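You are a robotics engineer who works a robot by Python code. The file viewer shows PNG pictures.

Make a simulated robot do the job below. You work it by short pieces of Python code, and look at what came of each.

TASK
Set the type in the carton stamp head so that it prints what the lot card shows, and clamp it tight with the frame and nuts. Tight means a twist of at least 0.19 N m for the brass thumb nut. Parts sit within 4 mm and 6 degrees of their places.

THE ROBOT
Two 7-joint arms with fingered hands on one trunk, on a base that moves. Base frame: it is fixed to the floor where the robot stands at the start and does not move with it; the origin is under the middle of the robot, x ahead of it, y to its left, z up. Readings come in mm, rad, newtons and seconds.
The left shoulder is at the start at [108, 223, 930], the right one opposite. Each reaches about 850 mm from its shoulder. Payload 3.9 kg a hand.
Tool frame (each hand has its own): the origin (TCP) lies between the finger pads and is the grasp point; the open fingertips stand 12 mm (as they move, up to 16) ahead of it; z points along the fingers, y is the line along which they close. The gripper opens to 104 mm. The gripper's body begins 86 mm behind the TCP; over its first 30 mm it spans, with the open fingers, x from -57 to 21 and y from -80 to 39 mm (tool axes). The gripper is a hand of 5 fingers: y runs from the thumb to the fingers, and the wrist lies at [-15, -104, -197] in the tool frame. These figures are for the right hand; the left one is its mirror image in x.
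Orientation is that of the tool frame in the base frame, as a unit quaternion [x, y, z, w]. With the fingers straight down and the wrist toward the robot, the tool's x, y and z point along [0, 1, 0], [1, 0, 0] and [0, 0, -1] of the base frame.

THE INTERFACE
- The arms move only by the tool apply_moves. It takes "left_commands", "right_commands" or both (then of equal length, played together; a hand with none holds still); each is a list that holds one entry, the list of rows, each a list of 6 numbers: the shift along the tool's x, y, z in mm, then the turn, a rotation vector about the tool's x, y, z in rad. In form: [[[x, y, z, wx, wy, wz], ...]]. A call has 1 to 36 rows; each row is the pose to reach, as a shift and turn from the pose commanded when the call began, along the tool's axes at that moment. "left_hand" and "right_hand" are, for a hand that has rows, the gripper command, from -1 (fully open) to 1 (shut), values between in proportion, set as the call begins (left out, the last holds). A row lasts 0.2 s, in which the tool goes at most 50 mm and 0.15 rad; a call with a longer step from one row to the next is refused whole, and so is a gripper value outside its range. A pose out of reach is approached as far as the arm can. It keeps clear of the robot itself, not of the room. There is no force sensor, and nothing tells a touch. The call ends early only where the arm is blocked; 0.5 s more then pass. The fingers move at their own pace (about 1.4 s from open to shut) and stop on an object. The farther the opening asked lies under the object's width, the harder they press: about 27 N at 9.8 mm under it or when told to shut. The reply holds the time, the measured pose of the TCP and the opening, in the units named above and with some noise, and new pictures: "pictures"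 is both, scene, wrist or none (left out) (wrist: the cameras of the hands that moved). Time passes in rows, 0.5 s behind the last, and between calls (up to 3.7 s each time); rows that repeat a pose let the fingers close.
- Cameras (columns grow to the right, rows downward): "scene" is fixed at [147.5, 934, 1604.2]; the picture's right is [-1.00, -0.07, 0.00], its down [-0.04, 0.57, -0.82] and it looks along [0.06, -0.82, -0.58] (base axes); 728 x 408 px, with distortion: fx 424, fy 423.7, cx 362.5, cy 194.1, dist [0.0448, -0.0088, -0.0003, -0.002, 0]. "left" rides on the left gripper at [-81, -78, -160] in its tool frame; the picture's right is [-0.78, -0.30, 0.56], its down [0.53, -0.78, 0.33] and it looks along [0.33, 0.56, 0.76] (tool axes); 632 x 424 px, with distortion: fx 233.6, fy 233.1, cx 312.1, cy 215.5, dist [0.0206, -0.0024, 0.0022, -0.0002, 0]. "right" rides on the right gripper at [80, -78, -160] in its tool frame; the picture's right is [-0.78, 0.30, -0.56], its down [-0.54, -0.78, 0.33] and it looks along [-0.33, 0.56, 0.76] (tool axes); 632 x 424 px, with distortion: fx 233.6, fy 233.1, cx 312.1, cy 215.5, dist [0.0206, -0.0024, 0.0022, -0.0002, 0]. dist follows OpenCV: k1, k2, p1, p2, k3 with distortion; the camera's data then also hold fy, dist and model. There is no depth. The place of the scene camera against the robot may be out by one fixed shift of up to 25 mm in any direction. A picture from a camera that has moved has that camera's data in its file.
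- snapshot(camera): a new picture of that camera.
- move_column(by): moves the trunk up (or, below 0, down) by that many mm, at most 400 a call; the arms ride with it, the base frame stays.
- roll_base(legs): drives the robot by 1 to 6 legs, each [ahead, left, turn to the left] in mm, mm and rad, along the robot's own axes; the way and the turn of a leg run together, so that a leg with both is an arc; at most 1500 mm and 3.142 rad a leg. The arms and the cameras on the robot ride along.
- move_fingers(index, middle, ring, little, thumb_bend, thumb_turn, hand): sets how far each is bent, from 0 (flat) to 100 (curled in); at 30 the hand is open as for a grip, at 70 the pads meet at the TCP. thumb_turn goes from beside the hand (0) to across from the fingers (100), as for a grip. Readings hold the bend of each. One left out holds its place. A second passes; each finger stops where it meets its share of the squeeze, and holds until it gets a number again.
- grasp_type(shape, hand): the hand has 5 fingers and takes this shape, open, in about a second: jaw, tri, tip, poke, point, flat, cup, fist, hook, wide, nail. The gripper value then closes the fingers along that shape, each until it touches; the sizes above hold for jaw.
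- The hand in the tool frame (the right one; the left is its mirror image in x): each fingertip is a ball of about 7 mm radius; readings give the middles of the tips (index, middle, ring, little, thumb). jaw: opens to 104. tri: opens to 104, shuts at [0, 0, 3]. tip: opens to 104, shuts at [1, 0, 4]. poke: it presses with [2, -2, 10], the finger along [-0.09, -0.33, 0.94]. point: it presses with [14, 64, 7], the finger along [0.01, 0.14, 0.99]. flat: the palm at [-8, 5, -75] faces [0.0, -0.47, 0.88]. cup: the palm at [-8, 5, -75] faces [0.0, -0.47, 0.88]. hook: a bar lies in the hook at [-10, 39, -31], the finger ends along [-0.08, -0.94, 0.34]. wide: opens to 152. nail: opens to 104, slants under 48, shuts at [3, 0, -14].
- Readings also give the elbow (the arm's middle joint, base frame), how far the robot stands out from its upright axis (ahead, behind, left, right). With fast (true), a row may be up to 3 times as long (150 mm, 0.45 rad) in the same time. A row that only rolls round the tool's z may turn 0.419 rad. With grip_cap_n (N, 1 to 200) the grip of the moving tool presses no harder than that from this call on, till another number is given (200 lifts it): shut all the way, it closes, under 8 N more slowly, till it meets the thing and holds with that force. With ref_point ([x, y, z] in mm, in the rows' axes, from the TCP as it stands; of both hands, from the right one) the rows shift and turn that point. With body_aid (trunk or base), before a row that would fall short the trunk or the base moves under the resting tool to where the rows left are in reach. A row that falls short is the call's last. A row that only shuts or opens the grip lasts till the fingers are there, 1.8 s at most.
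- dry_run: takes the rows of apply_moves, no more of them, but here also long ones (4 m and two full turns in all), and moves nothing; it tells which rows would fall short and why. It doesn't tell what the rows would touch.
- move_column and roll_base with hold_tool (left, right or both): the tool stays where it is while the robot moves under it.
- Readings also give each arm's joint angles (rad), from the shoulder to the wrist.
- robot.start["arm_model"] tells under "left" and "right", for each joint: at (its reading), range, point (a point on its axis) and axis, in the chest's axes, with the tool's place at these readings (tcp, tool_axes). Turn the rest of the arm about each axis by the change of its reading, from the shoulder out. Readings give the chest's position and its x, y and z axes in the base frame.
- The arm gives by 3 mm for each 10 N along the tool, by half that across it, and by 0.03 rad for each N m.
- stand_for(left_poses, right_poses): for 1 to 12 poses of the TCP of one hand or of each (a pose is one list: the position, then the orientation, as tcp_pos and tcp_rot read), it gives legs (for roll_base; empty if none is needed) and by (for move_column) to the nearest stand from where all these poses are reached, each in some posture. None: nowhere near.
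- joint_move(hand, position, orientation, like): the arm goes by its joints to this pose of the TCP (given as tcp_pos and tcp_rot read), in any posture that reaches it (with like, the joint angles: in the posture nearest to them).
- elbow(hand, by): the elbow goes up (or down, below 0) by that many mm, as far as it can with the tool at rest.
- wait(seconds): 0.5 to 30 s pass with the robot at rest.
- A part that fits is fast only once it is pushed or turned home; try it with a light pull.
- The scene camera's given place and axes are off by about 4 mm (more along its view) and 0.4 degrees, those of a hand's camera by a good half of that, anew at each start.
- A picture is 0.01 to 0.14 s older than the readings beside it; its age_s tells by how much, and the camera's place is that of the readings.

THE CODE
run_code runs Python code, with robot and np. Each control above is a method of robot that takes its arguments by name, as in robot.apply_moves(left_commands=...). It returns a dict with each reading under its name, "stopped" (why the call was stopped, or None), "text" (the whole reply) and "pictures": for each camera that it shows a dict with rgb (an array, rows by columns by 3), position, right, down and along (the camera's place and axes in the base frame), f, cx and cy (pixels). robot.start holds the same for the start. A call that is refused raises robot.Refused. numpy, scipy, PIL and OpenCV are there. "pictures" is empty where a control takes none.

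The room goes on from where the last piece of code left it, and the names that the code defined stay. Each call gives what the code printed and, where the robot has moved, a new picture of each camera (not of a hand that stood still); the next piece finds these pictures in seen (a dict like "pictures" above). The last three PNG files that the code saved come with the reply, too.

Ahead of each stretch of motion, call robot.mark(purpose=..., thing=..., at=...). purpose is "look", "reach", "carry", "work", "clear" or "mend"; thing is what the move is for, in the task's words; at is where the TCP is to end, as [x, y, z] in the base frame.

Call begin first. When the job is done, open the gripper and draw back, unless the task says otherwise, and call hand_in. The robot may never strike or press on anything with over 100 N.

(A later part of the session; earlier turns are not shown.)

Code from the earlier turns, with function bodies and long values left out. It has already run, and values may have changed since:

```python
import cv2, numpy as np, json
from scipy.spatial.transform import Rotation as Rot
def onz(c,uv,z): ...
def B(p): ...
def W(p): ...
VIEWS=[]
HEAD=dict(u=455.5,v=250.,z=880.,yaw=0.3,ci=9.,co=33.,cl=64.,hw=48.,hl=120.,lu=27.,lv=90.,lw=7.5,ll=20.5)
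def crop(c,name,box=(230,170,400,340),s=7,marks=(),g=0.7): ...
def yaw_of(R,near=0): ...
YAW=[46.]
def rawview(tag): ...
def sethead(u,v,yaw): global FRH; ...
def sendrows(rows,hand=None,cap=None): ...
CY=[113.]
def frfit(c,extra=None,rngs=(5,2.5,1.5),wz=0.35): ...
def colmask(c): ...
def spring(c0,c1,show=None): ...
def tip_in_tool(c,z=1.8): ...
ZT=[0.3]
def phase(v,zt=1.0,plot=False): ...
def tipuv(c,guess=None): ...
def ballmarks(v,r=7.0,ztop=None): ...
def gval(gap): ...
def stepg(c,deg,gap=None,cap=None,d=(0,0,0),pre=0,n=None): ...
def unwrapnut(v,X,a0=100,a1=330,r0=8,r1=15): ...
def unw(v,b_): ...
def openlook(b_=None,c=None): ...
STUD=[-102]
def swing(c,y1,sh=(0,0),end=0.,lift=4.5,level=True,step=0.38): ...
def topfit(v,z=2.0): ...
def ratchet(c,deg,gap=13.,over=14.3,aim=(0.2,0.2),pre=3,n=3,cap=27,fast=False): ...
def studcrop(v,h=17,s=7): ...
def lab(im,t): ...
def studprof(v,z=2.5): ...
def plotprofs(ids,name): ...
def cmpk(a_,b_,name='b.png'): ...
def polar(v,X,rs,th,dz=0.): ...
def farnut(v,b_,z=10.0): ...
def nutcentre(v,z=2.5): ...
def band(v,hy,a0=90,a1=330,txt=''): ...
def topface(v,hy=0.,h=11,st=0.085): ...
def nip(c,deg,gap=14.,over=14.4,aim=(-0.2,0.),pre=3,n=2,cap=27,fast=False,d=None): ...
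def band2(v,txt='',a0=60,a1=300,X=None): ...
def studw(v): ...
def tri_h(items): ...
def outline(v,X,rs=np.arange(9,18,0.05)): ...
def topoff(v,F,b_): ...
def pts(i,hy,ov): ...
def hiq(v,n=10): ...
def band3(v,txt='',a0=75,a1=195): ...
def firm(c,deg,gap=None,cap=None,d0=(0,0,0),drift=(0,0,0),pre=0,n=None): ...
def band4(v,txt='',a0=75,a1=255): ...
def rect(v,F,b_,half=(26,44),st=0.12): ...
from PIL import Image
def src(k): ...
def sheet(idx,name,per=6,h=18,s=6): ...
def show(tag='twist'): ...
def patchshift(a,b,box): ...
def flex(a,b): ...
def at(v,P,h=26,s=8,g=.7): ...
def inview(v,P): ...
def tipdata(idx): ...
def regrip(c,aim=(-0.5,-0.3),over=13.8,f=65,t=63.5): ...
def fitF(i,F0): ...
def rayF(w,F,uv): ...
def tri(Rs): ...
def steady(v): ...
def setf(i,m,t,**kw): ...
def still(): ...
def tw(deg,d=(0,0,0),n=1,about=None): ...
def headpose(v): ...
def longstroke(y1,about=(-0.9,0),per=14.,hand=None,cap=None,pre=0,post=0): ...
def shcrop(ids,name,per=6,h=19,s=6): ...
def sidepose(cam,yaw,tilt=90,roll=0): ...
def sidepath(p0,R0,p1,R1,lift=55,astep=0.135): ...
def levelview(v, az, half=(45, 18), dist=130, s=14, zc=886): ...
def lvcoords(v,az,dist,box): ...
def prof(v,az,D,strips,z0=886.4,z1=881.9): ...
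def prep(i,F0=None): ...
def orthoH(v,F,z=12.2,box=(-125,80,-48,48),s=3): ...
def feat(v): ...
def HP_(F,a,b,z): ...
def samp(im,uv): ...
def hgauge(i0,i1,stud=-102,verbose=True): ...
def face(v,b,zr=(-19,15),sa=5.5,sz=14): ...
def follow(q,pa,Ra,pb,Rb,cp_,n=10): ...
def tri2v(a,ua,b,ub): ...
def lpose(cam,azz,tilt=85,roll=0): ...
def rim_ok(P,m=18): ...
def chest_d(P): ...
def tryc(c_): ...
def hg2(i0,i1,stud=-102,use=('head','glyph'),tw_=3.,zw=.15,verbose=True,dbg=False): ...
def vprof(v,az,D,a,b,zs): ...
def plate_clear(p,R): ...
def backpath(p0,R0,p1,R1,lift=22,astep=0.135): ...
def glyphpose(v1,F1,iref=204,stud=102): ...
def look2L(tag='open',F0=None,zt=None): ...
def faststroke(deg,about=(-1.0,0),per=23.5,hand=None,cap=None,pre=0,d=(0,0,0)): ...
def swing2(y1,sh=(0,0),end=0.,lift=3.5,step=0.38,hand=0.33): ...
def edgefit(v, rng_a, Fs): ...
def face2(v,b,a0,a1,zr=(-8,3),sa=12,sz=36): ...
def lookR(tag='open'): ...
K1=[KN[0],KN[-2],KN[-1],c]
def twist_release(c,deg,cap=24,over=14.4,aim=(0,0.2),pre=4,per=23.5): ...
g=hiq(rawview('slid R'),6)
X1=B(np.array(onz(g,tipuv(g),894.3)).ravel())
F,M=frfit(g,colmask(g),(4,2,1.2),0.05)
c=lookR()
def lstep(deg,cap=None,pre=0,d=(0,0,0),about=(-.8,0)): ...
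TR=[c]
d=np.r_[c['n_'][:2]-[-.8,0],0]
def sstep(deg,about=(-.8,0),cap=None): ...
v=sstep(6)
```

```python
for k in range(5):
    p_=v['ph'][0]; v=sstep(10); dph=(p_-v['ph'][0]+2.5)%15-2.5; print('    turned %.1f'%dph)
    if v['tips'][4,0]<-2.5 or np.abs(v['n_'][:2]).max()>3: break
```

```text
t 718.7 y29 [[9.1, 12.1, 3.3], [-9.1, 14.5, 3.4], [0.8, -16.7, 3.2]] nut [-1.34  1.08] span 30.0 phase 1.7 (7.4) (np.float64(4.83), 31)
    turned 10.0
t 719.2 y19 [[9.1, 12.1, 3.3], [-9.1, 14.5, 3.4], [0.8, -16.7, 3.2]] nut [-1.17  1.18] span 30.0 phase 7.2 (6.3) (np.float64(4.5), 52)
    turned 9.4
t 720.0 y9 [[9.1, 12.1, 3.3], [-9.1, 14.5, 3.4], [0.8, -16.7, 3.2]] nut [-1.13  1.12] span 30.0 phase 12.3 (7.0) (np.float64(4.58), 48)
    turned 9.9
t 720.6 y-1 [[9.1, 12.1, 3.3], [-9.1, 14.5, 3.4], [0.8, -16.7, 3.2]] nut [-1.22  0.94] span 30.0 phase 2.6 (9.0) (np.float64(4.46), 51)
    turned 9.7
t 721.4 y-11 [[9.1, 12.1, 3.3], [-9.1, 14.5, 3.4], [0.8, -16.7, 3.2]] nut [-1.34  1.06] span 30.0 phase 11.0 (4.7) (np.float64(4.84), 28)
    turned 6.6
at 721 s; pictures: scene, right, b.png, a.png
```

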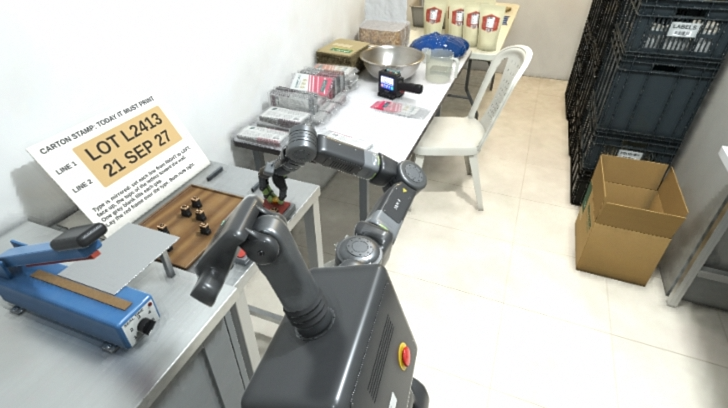

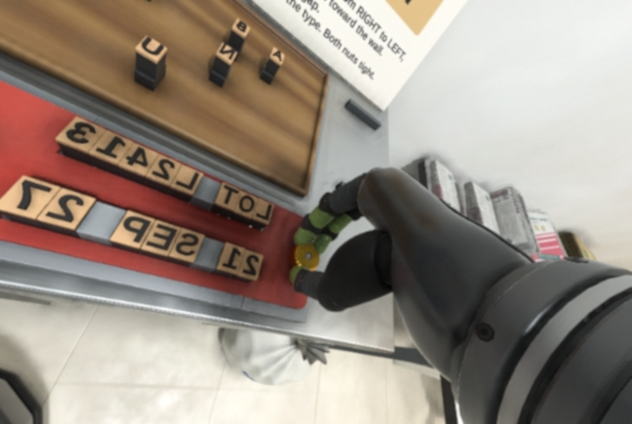

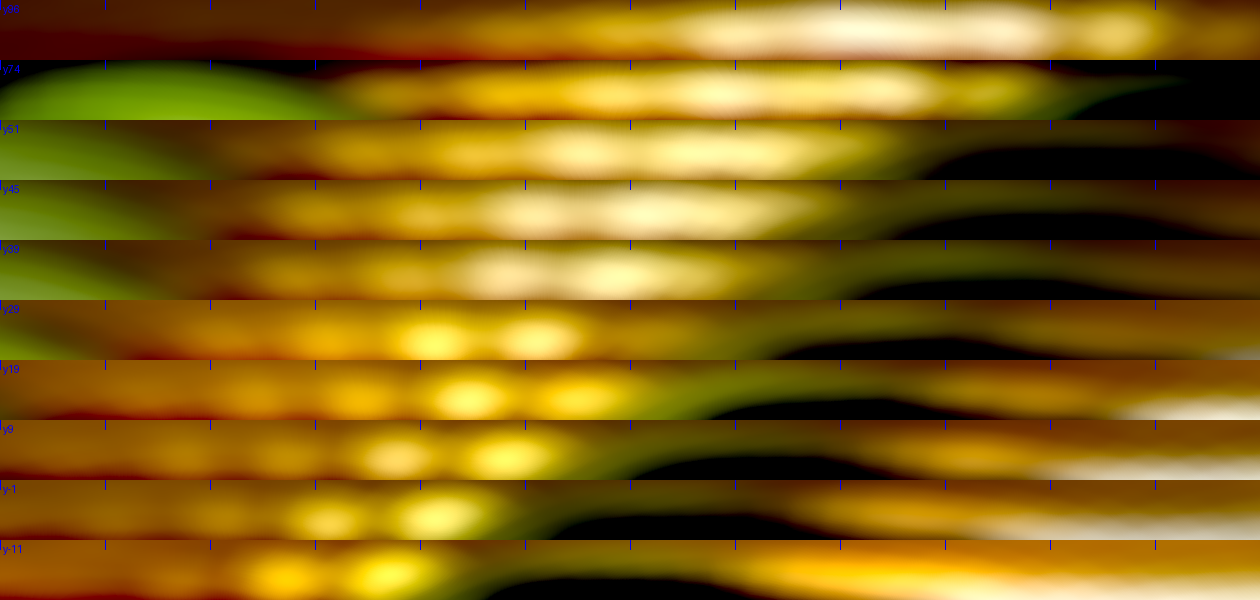

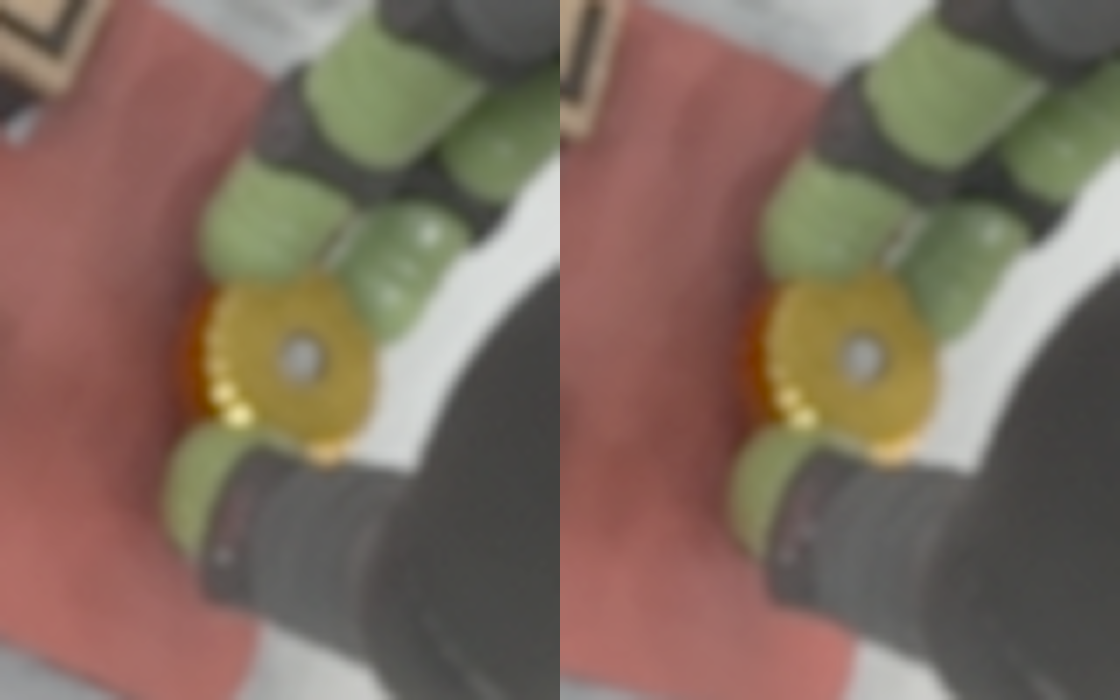

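```python
for k in range(5):
    v=sstep(14)
    if v['tips'][4,0]<-1.5 or np.abs(v['n_'][:2]).max()>3: break
```

```text
t 722.2 y-25 [[8.0, 11.9, 4.2], [-9.1, 14.5, 3.4], [-3.0, -17.0, 1.8]] nut [-1.01  0.53] span 30.2 phase 12.0 (4.1) (np.float64(4.69), 57)
at 722 s; pictures: scene, right, b.png, a.png
```

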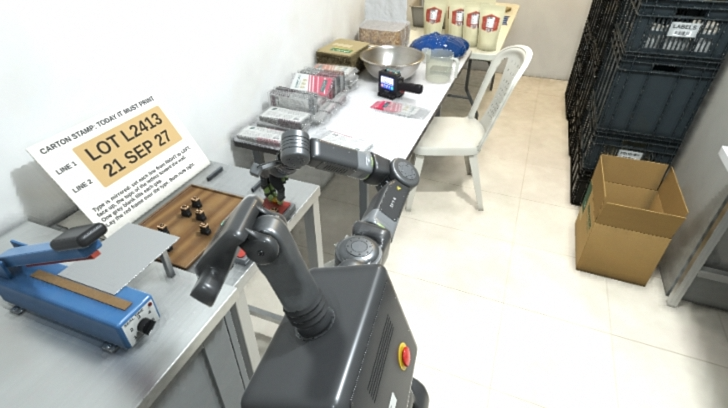

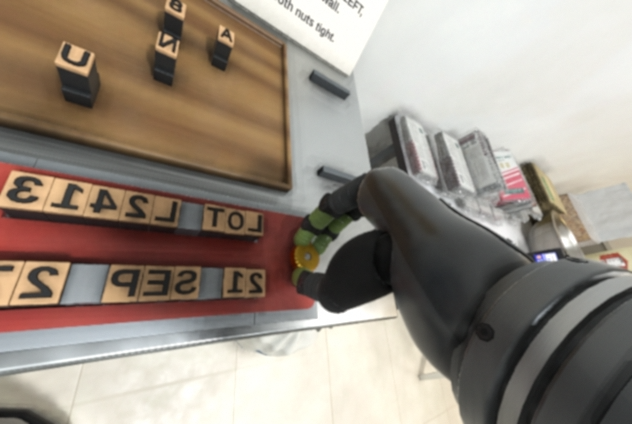

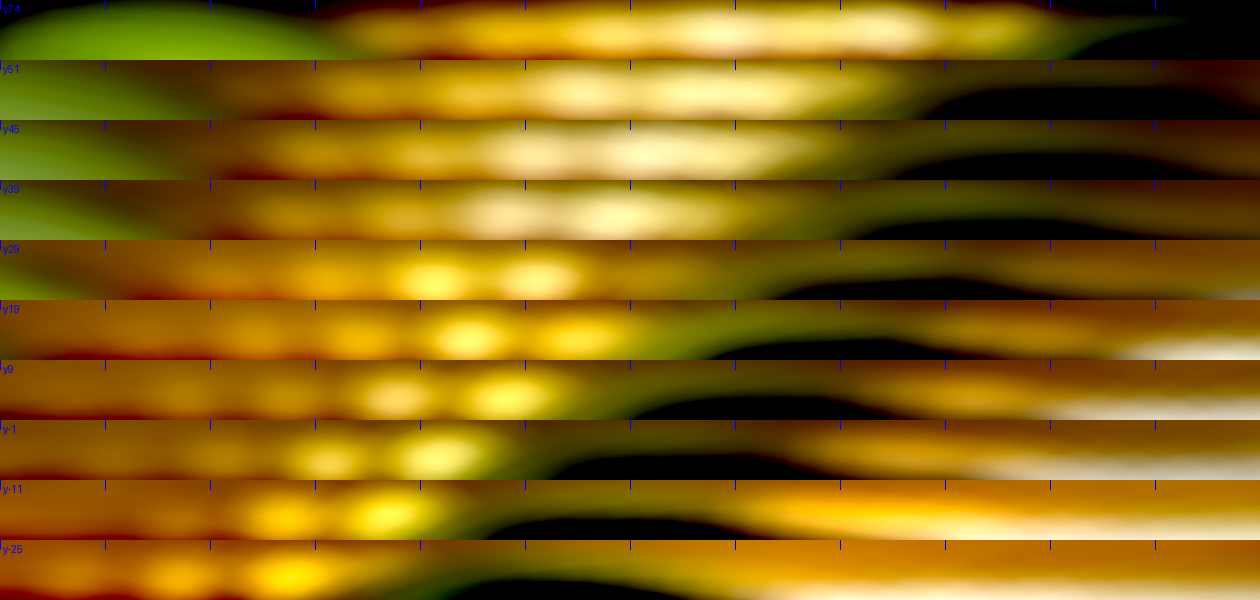

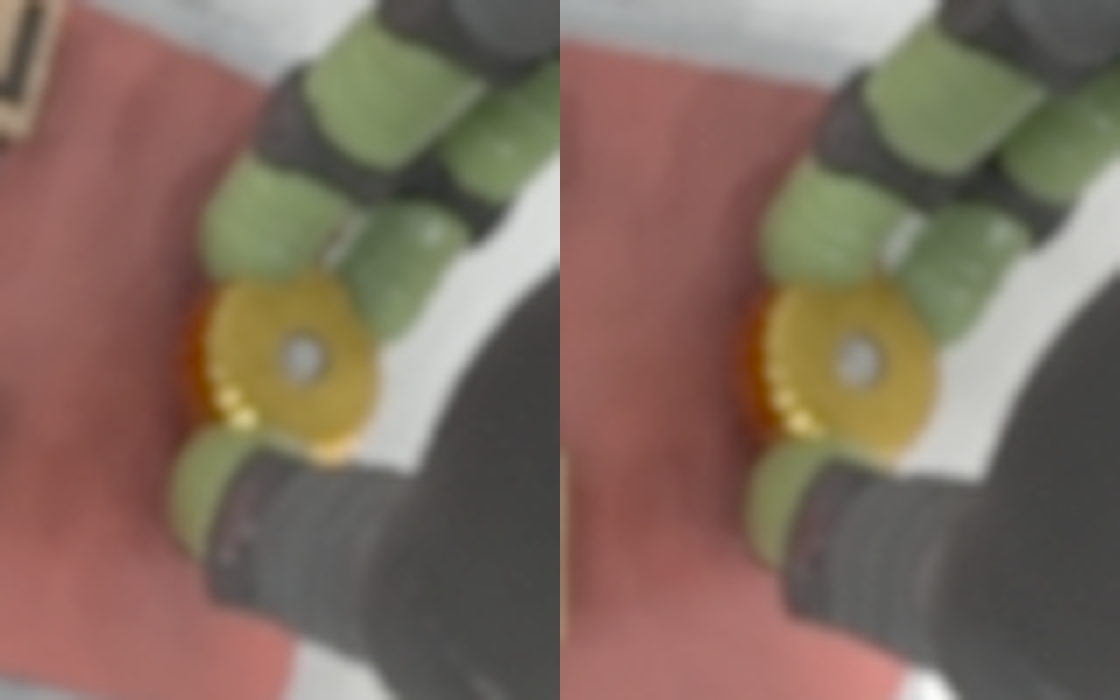

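```python
vstop=v
swing2(86,sh=(-1.0,0.5))
c=lookR(); K1.append(c)
n=len(VIEWS); i353=353
shcrop([298,344,[i for i,w in enumerate(VIEWS) if w is K1[3]][0],[i for i,w in enumerate(VIEWS) if w is K1[4]][0],n-1,350,353],'a.png',per=7,h=10,s=9)
Image.fromarray(np.vstack([band4(w,'',135,285) for w in K1])).save('b.png')
```

```text
swing t 725.3 9 rows None
frame [451.71 253.05 881.34 -90.03] 51 sd [0.1  0.1  0.13 0.06] rms 0.14
over frame 14.85 stud axis in tool [-0.91  2.66] stud tip [-0.46  1.21] knurl 7.0 10.6 3.9 tool z [-0.    -0.001 -1.   ] [[9.0, 24.3, 3.8], [-8.4, 22.9, 3.9], [0.1, -24.9, 2.6]]
   stud (np.float64(6.0), 48) phase on head 7.0
at 725 s; pictures: scene, right, a.png, b.png
```

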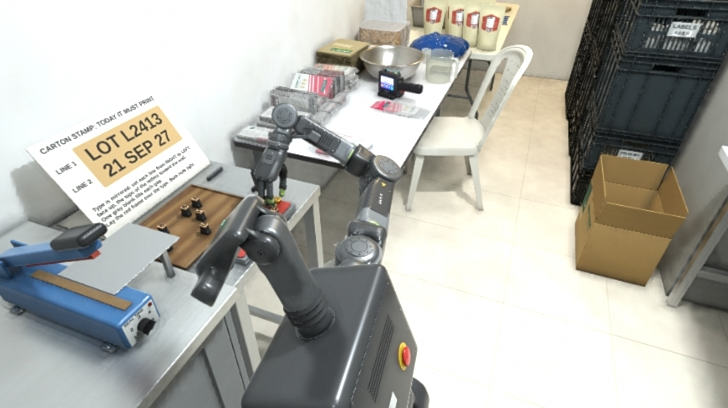

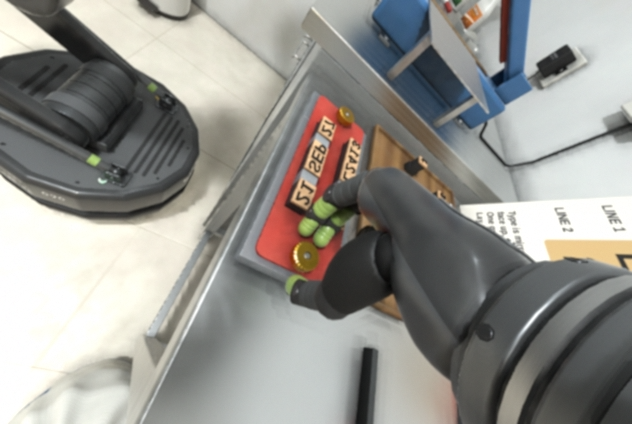

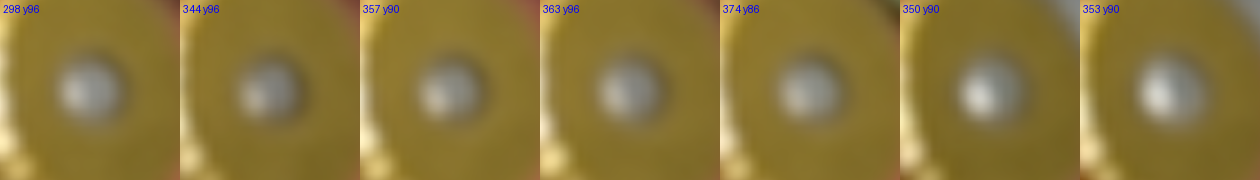

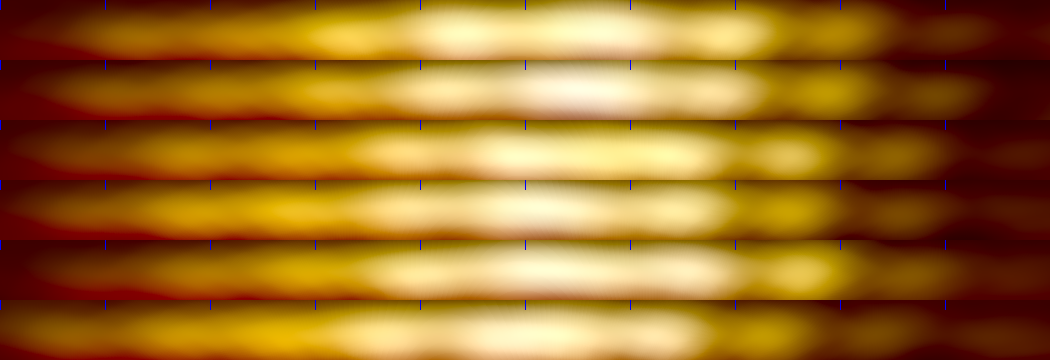

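```python
def nip2(c,deg,cap,over=14.4,aim=(-1.5,0.3),pre=4,n=1):
    d=np.r_[c['n_'][:2]-aim,c['over']-over]; d[abs(d)<.25]=0; p=np.r_[aim,0]; rows=[np.r_[d,0,0,0]]*pre
    for s in np.arange(1,n+1)/n:
        a=np.radians(deg)*s; rows.append(np.r_[d+p-Rot.from_rotvec([0,0,a]).apply(p),0,0,a])
    r=sendrows(rows,1,cap); CY[0]-=deg; YAW[0]=CY[0]; ZT[0]-=d[2]
    g=hiq(rawview('nip'),4); VIEWS[-1]=g; T=g['tips'][[0,1,4]]; span=(T[0,1]+T[1,1])/2-T[2,1]; g['n_']=tip_in_tool(g,ZT[0])[1]
    print('t',r['time_s'],'y',CY[0],'corr',d.round(1),T.tolist(),'span %.1f'%span,'nut',g['n_'][:2],'phase %.1f (%.1f)'%phase(g,ZT[0]+.7)[::2])
    if span<19:
        print('POPPED'); crop(g,'a.png',box=(255,195,355,295),s=8,g=.6); return g,None
    sendrows([np.zeros(6)],0.33); o=lookR('released') if STUD[0]<0 else look2L('released'); spring(g,o)
    Image.fromarray(np.hstack([crop(w,None,box=(265,205,345,305),s=7,g=.6) for w in (g,o)])).save('a.png')
    Image.fromarray(np.vstack([band4(w,'',105,285) for w in (c,g,o)])).save('b.png'); return g,o
g,o=nip2(c,18,18)
```

```text
t 726.9 y 68 corr [1.  0.9 0.5] [[9.2, 12.4, 2.4], [-8.7, 15.1, 4.0], [-1.0, -17.1, 1.5]] span 30.9 nut [-2.76  0.37] phase 7.9 (3.1)
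frame [451.63 253.05 881.46 -90.1 ] 45 sd [0.1  0.1  0.12 0.06] rms 0.14
over frame 14.11 stud axis in tool [-1.64  1.23] stud tip [-1.55 -0.56] knurl 7.4 14.0 3.6 tool z [-0.007 -0.003 -1.   ] [[8.5, 23.6, 3.1], [-8.8, 23.7, 4.1], [-0.1, -24.4, 2.8]]
   stud (np.float64(5.83), 69) phase on head 7.5
n 222 near 20 turn deg (u,v,z) [ 0.034 -0.148  0.083] TCP shift [ 0.83 -0.13  0.69] sd [0.01 0.01 0.01 0.07 0.07 0.07] mad 0.10 -> twist -0.05 N m
at 728 s; pictures: scene, right, a.png, b.png
```

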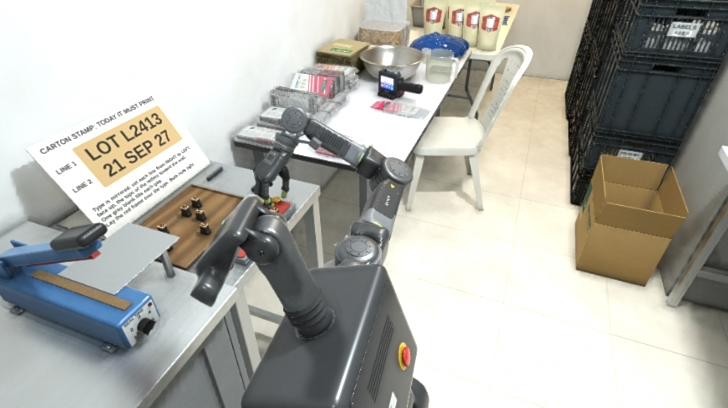

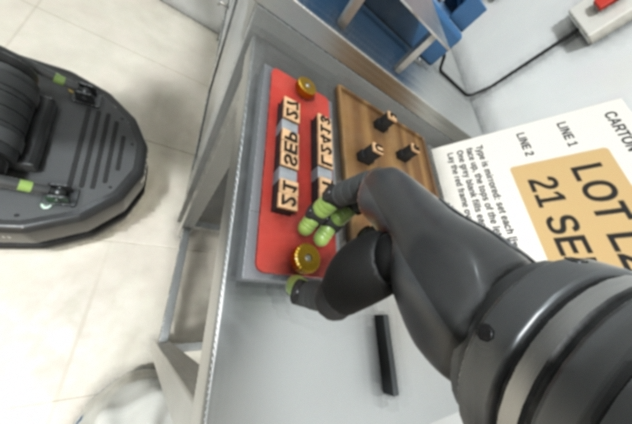

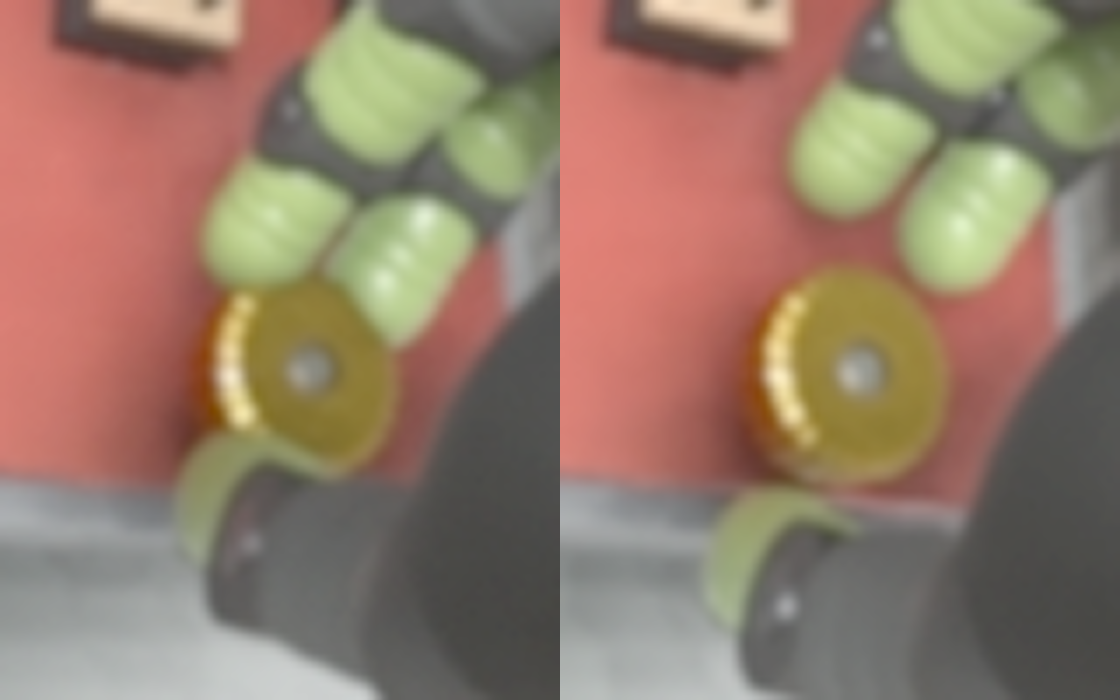

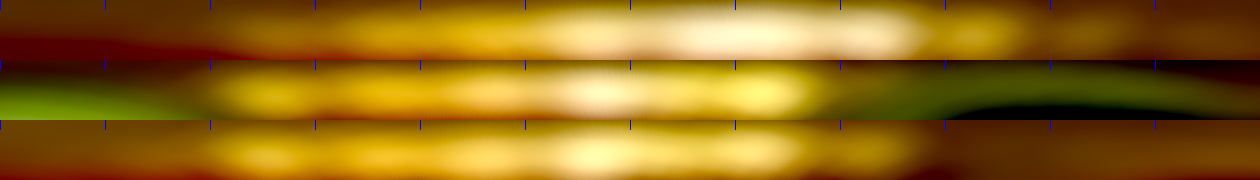

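```python
c=o; TR=[c]
d=np.r_[c['n_'][:2]-[-.8,0.2],0]; d[abs(d)<.25]=0
sendrows([np.r_[d,0,0,0]]*3,1,10)
v=sstep(7.5); v=sstep(7.5)
```

```text
t 730.0 y60 [[8.9, 13.7, 4.2], [-8.0, 16.7, 4.0], [-1.0, -18.4, 3.3]] nut [-1.62  0.65] span 33.6 phase 8.3 (3.4) (np.float64(6.28), 47)
t 730.7 y53 [[8.8, 12.7, 2.5], [-8.9, 17.1, 3.3], [-1.1, -17.2, 2.1]] nut [-2.46  1.22] span 32.1 phase 9.8 (2.9) (np.float64(5.74), 55)
at 731 s; pictures: scene, right, b.png, a.png
```

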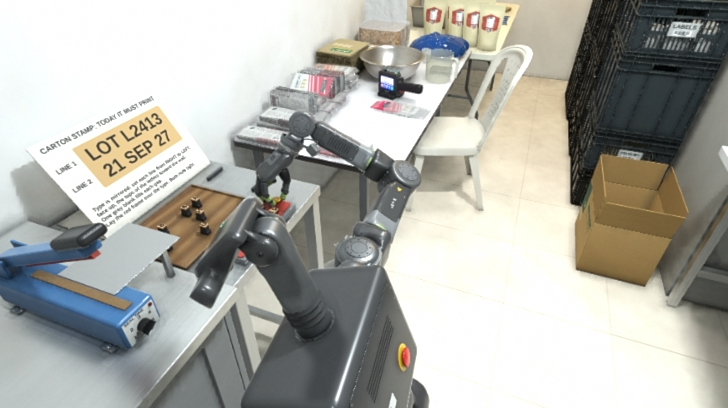

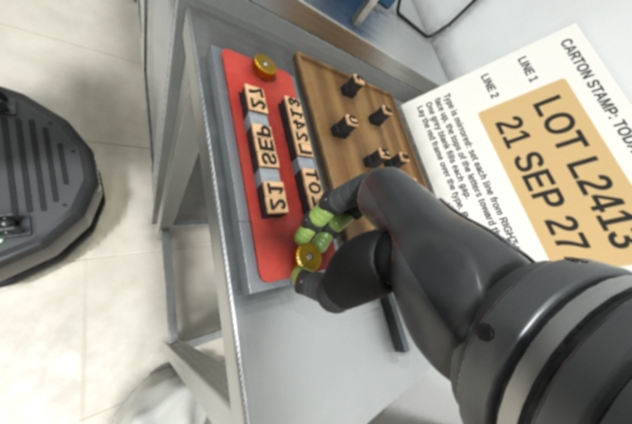

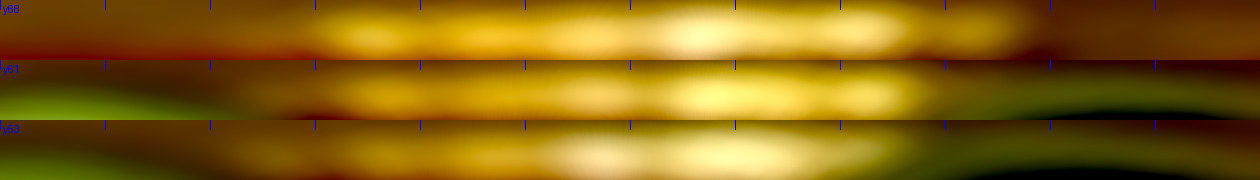

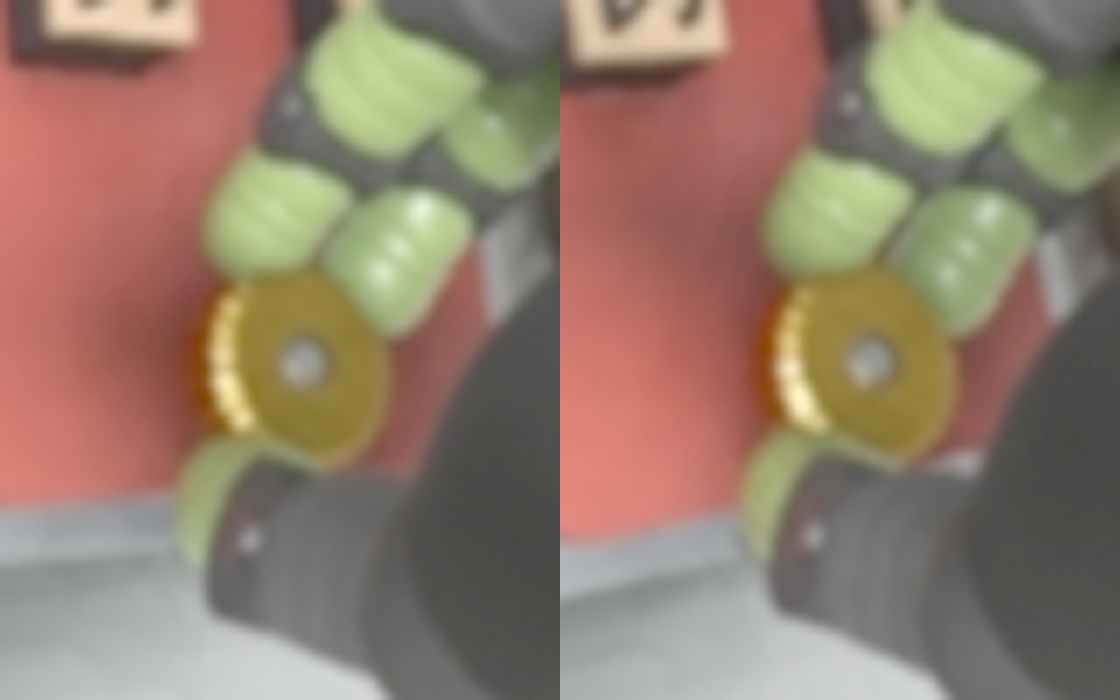

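```python
def ok(v):
    T=v['tips'][[0,1,4]]; span=(T[0,1]+T[1,1])/2-T[2,1]; return span>25.5 and abs(T[2,0]-v['n_'][0])<4.5 and np.abs(v['n_'][:2]).max()<4.5
v=sstep(7.5,cap=20)
if ok(v): v=sstep(7.5)
if ok(v): v=sstep(7.5)
print(ok(v))
```

```text
t 731.4 y46 [[8.8, 12.7, 2.5], [-9.4, 15.9, 3.7], [-1.5, -15.2, 1.4]] nut [-2.7   1.39] span 29.5 phase 8.0 (4.0) (np.float64(5.79), 68)
t 732.1 y38 [[8.8, 12.7, 2.5], [-9.4, 15.9, 3.7], [-3.8, -16.0, 2.2]] nut [-2.8   1.53] span 30.3 phase 9.1 (5.6) (np.float64(5.13), 58)
t 732.7 y30 [[8.8, 12.7, 2.5], [-9.4, 15.9, 3.7], [-3.8, -16.0, 2.2]] nut [-1.99  1.51] span 30.3 phase 5.7 (7.0) (np.float64(5.55), 61)
True
at 733 s; pictures: scene, right, b.png, a.png
```

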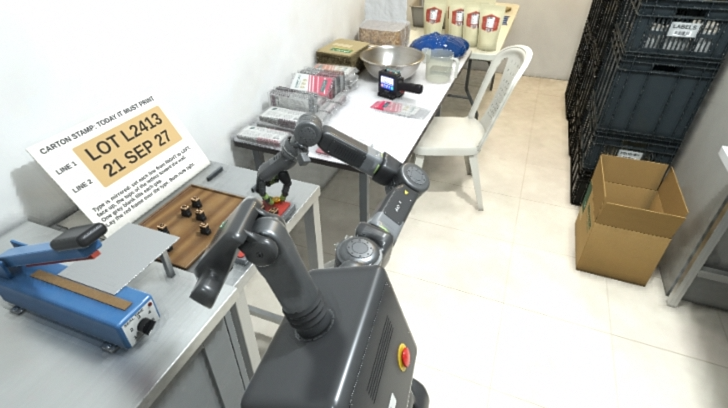

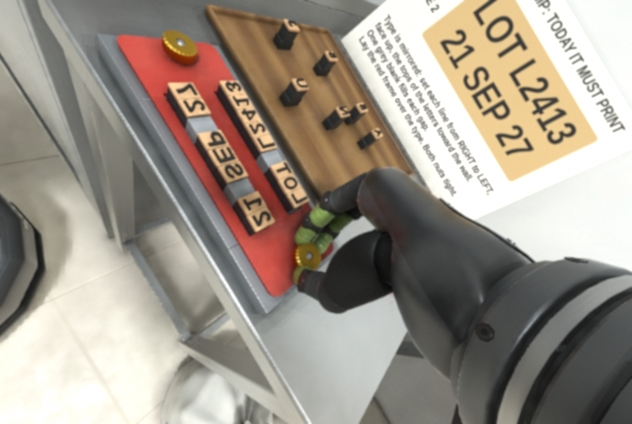

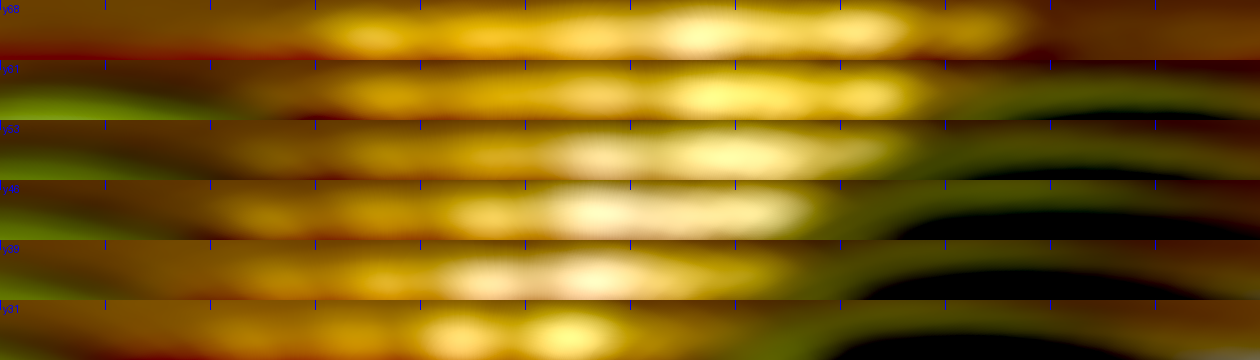

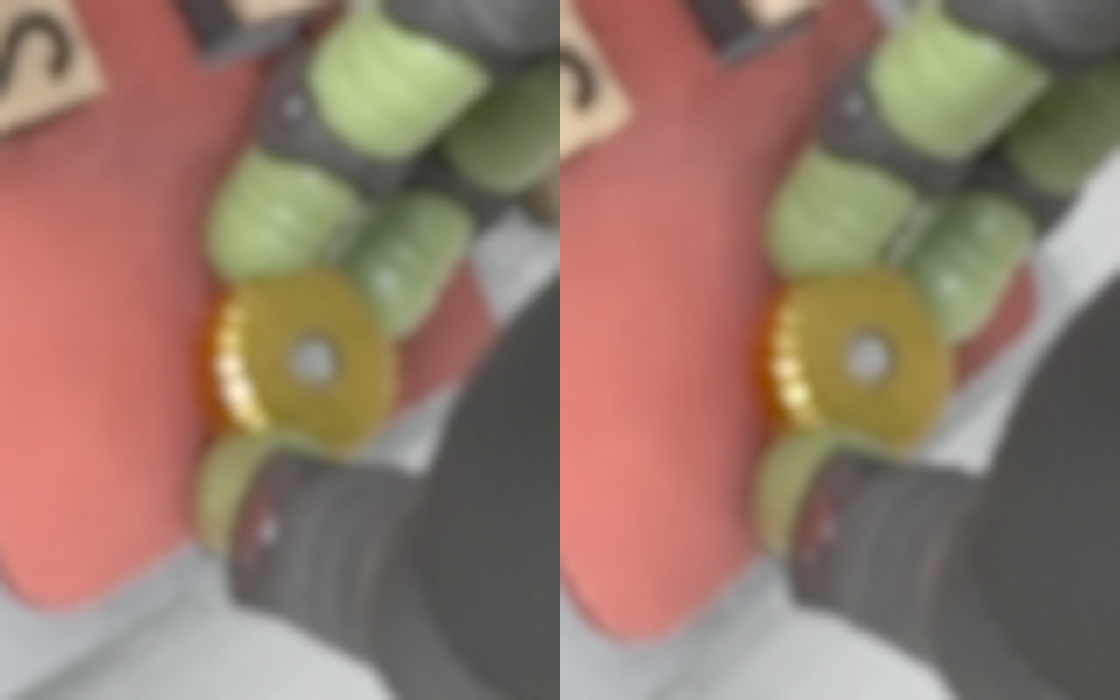

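```python
for k in range(4):
    p_=v['ph'][0]; v=sstep(7.5); print('    turned %.1f'%((p_-v['ph'][0]+3.75)%15-3.75))
    if not ok(v): print('grip not ok'); break
```

```text
t 733.4 y23 [[8.8, 12.7, 2.5], [-9.4, 15.9, 3.7], [-4.5, -16.1, 1.9]] nut [-2.12  1.3 ] span 30.4 phase 5.3 (6.0) (np.float64(5.34), 58)
    turned 0.4
t 734.1 y16 [[9.2, 15.5, 3.4], [-10.0, 12.6, 3.4], [-1.5, -16.2, 2.4]] nut [1.75 1.31] span 30.2 phase 4.2 (5.7) (np.float64(4.64), 65)
    turned 1.0
t 734.7 y8 [[7.6, 16.2, 4.4], [-10.1, 12.7, 3.0], [-1.5, -16.2, 2.4]] nut [2.21 1.03] span 30.6 phase 12.8 (5.4) (np.float64(5.03), 65)
    turned 6.5
t 735.3 y0 [[7.5, 15.2, 3.3], [-9.7, 14.2, 2.5], [2.8, -15.6, 2.5]] nut [0.79 1.13] span 30.3 phase 14.0 (7.3) (np.float64(4.2), 68)
    turned -1.2
at 735 s; pictures: scene, right, b.png, a.png
```

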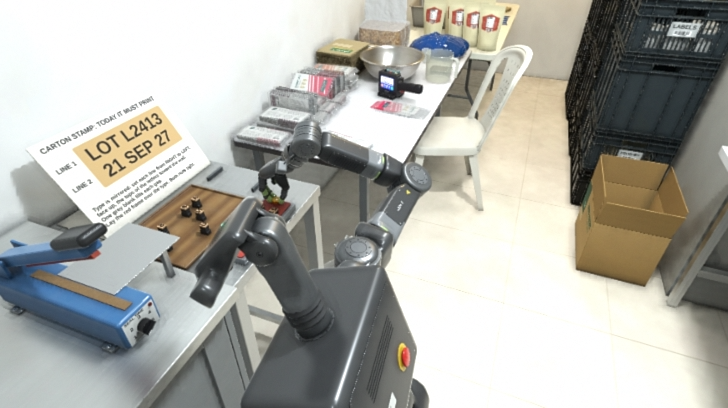

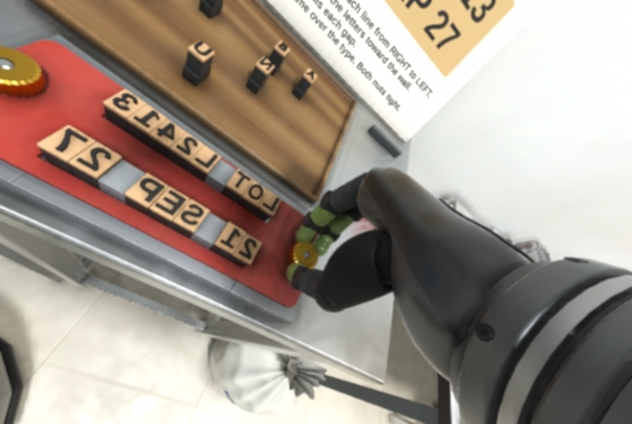

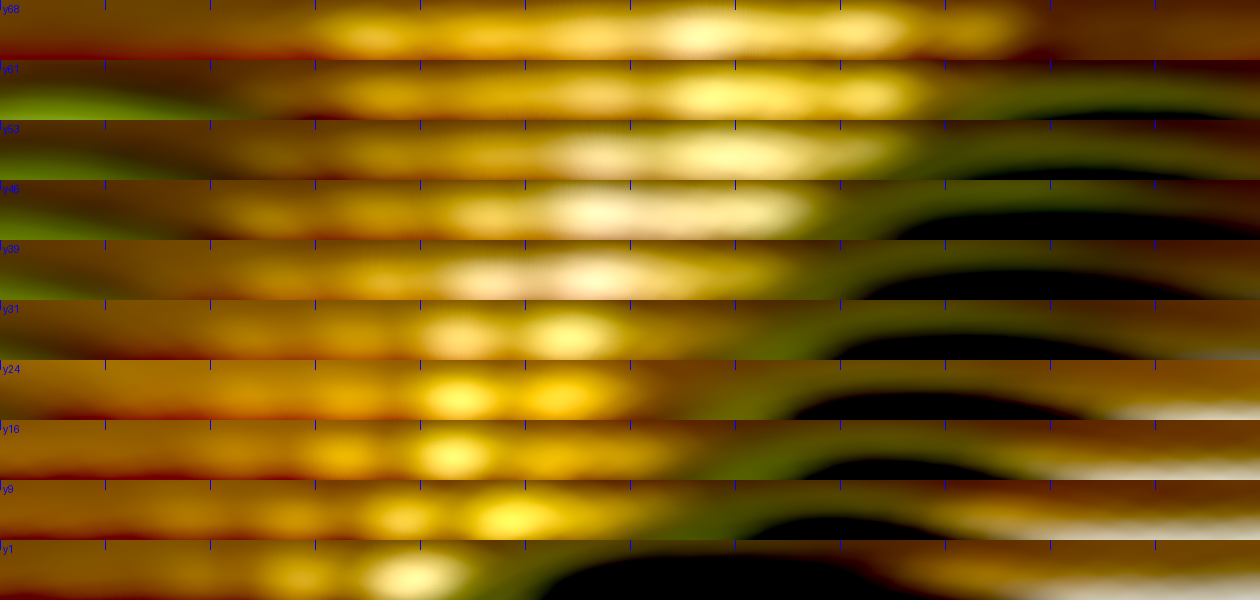

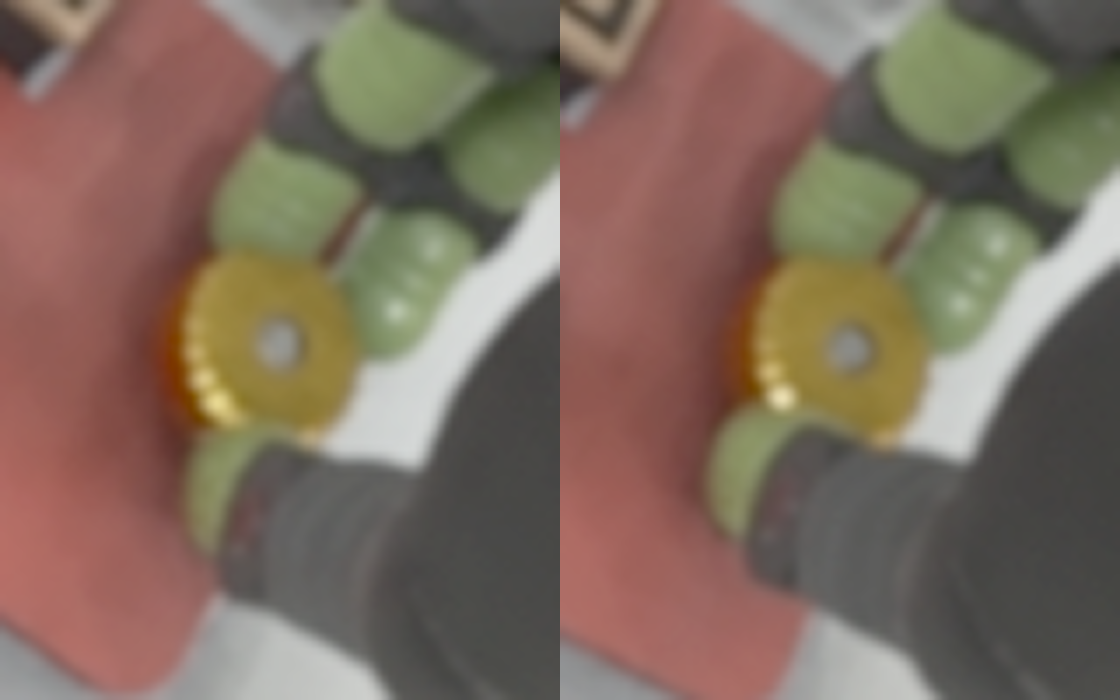

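```python
swing2(84,sh=(0.8,1.1))
c=lookR(); K1.append(c); TR=[c]
Image.fromarray(np.vstack([band4(w,'',135,285) for w in K1[-4:]])).save('b.png')
```

```text
swing t 738.3 8 rows None
frame [451.27 253.51 882.22 -90.18] 53 sd [0.1  0.09 0.13 0.06] rms 0.17
over frame 14.61 stud axis in tool [1.13 1.71] stud tip [1.6  0.15] knurl 9.0 14.6 4.0 tool z [-0.002 -0.001 -1.   ] [[8.0, 24.0, 4.4], [-9.1, 22.3, 3.1], [-0.1, -24.8, 2.7]]
   stud (np.float64(6.43), 58) phase on head 9.2
at 738 s; pictures: scene, right, a.png, b.png
```

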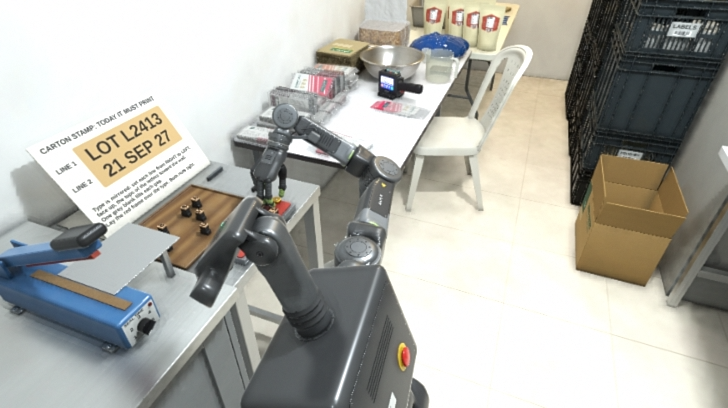

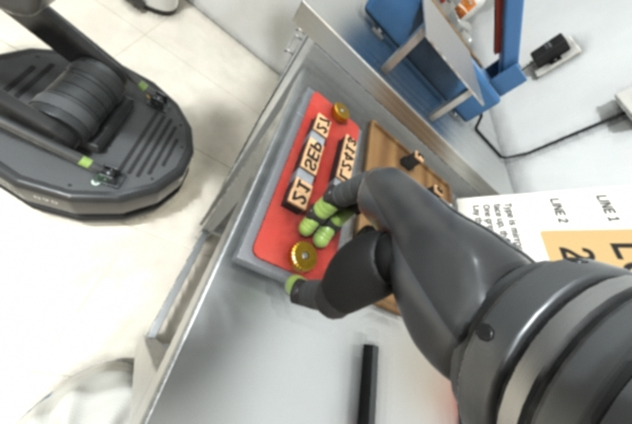

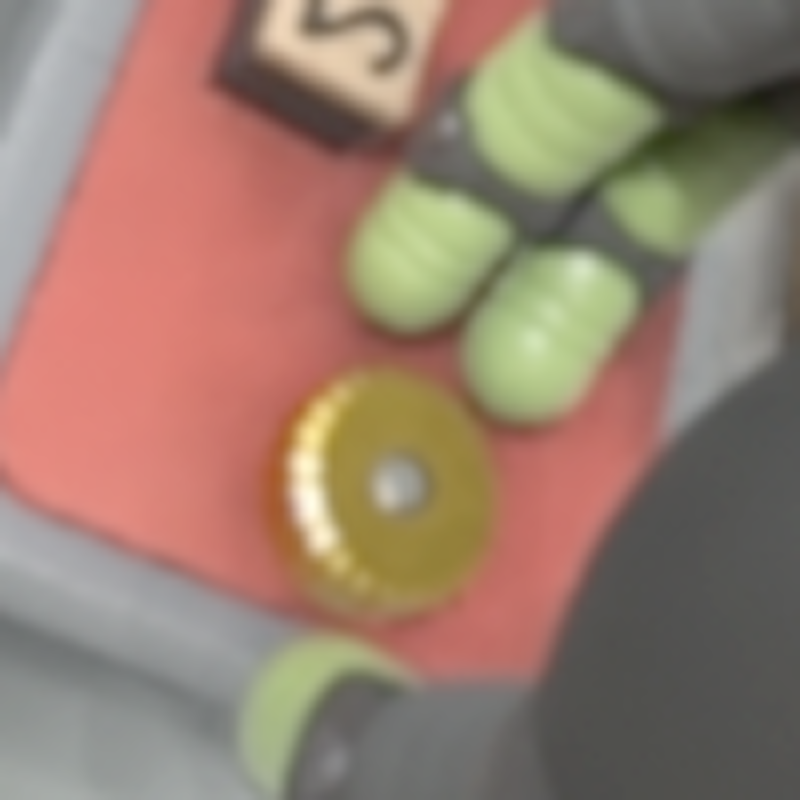

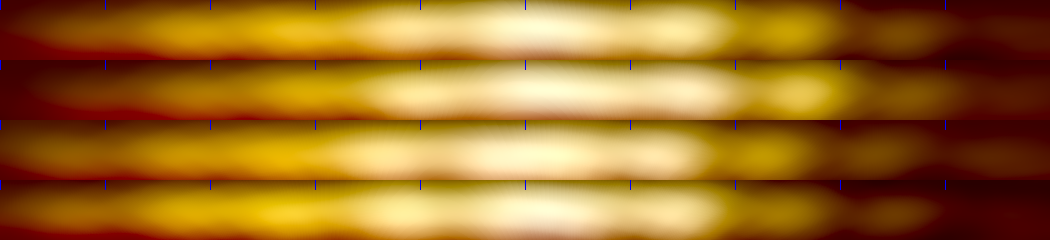

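```python
def pas(c,cap,n,over=14.3,aim=(-1.8,0.6),step=7.5):
    global TR
    TR=[c]; d=np.r_[c['n_'][:2]-aim,c['over']-over]; d[abs(d)<.3]=0; print('corr',d.round(1)); ZT[0]-=d[2]
    sendrows([np.r_[d,0,0,0]]*2,1,cap); p_=phase(c,ZT[0]+.7)[0]; tot=0
    for k in range(n):
        v=sstep(step,about=aim); t=(p_-v['ph'][0]+3.75)%15-3.75; tot+=t; p_=v['ph'][0]; print('    turned %.1f total %.1f'%(t,tot))
        if not ok(v): print('grip not ok'); break
    return v
v=pas(c,26,9)
```

```text
corr [ 3.4 -0.4  0.3]
t 740.1 y76 [[8.6, 10.1, 3.5], [-9.7, 13.9, 4.2], [-0.5, -18.0, 3.0]] nut [-3.54 -0.72] span 30.0 phase 7.7 (4.1) (np.float64(6.35), 71)
    turned 1.3 total 1.3
t 740.8 y69 [[8.3, 9.0, 3.2], [-9.4, 15.0, 3.2], [-2.3, -17.5, 2.5]] nut [-5.68 -0.34] span 29.5 phase 10.3 (3.5) (np.float64(4.46), 64)
    turned -2.7 total -1.3
grip not ok
at 741 s; pictures: scene, right, b.png, a.png
```

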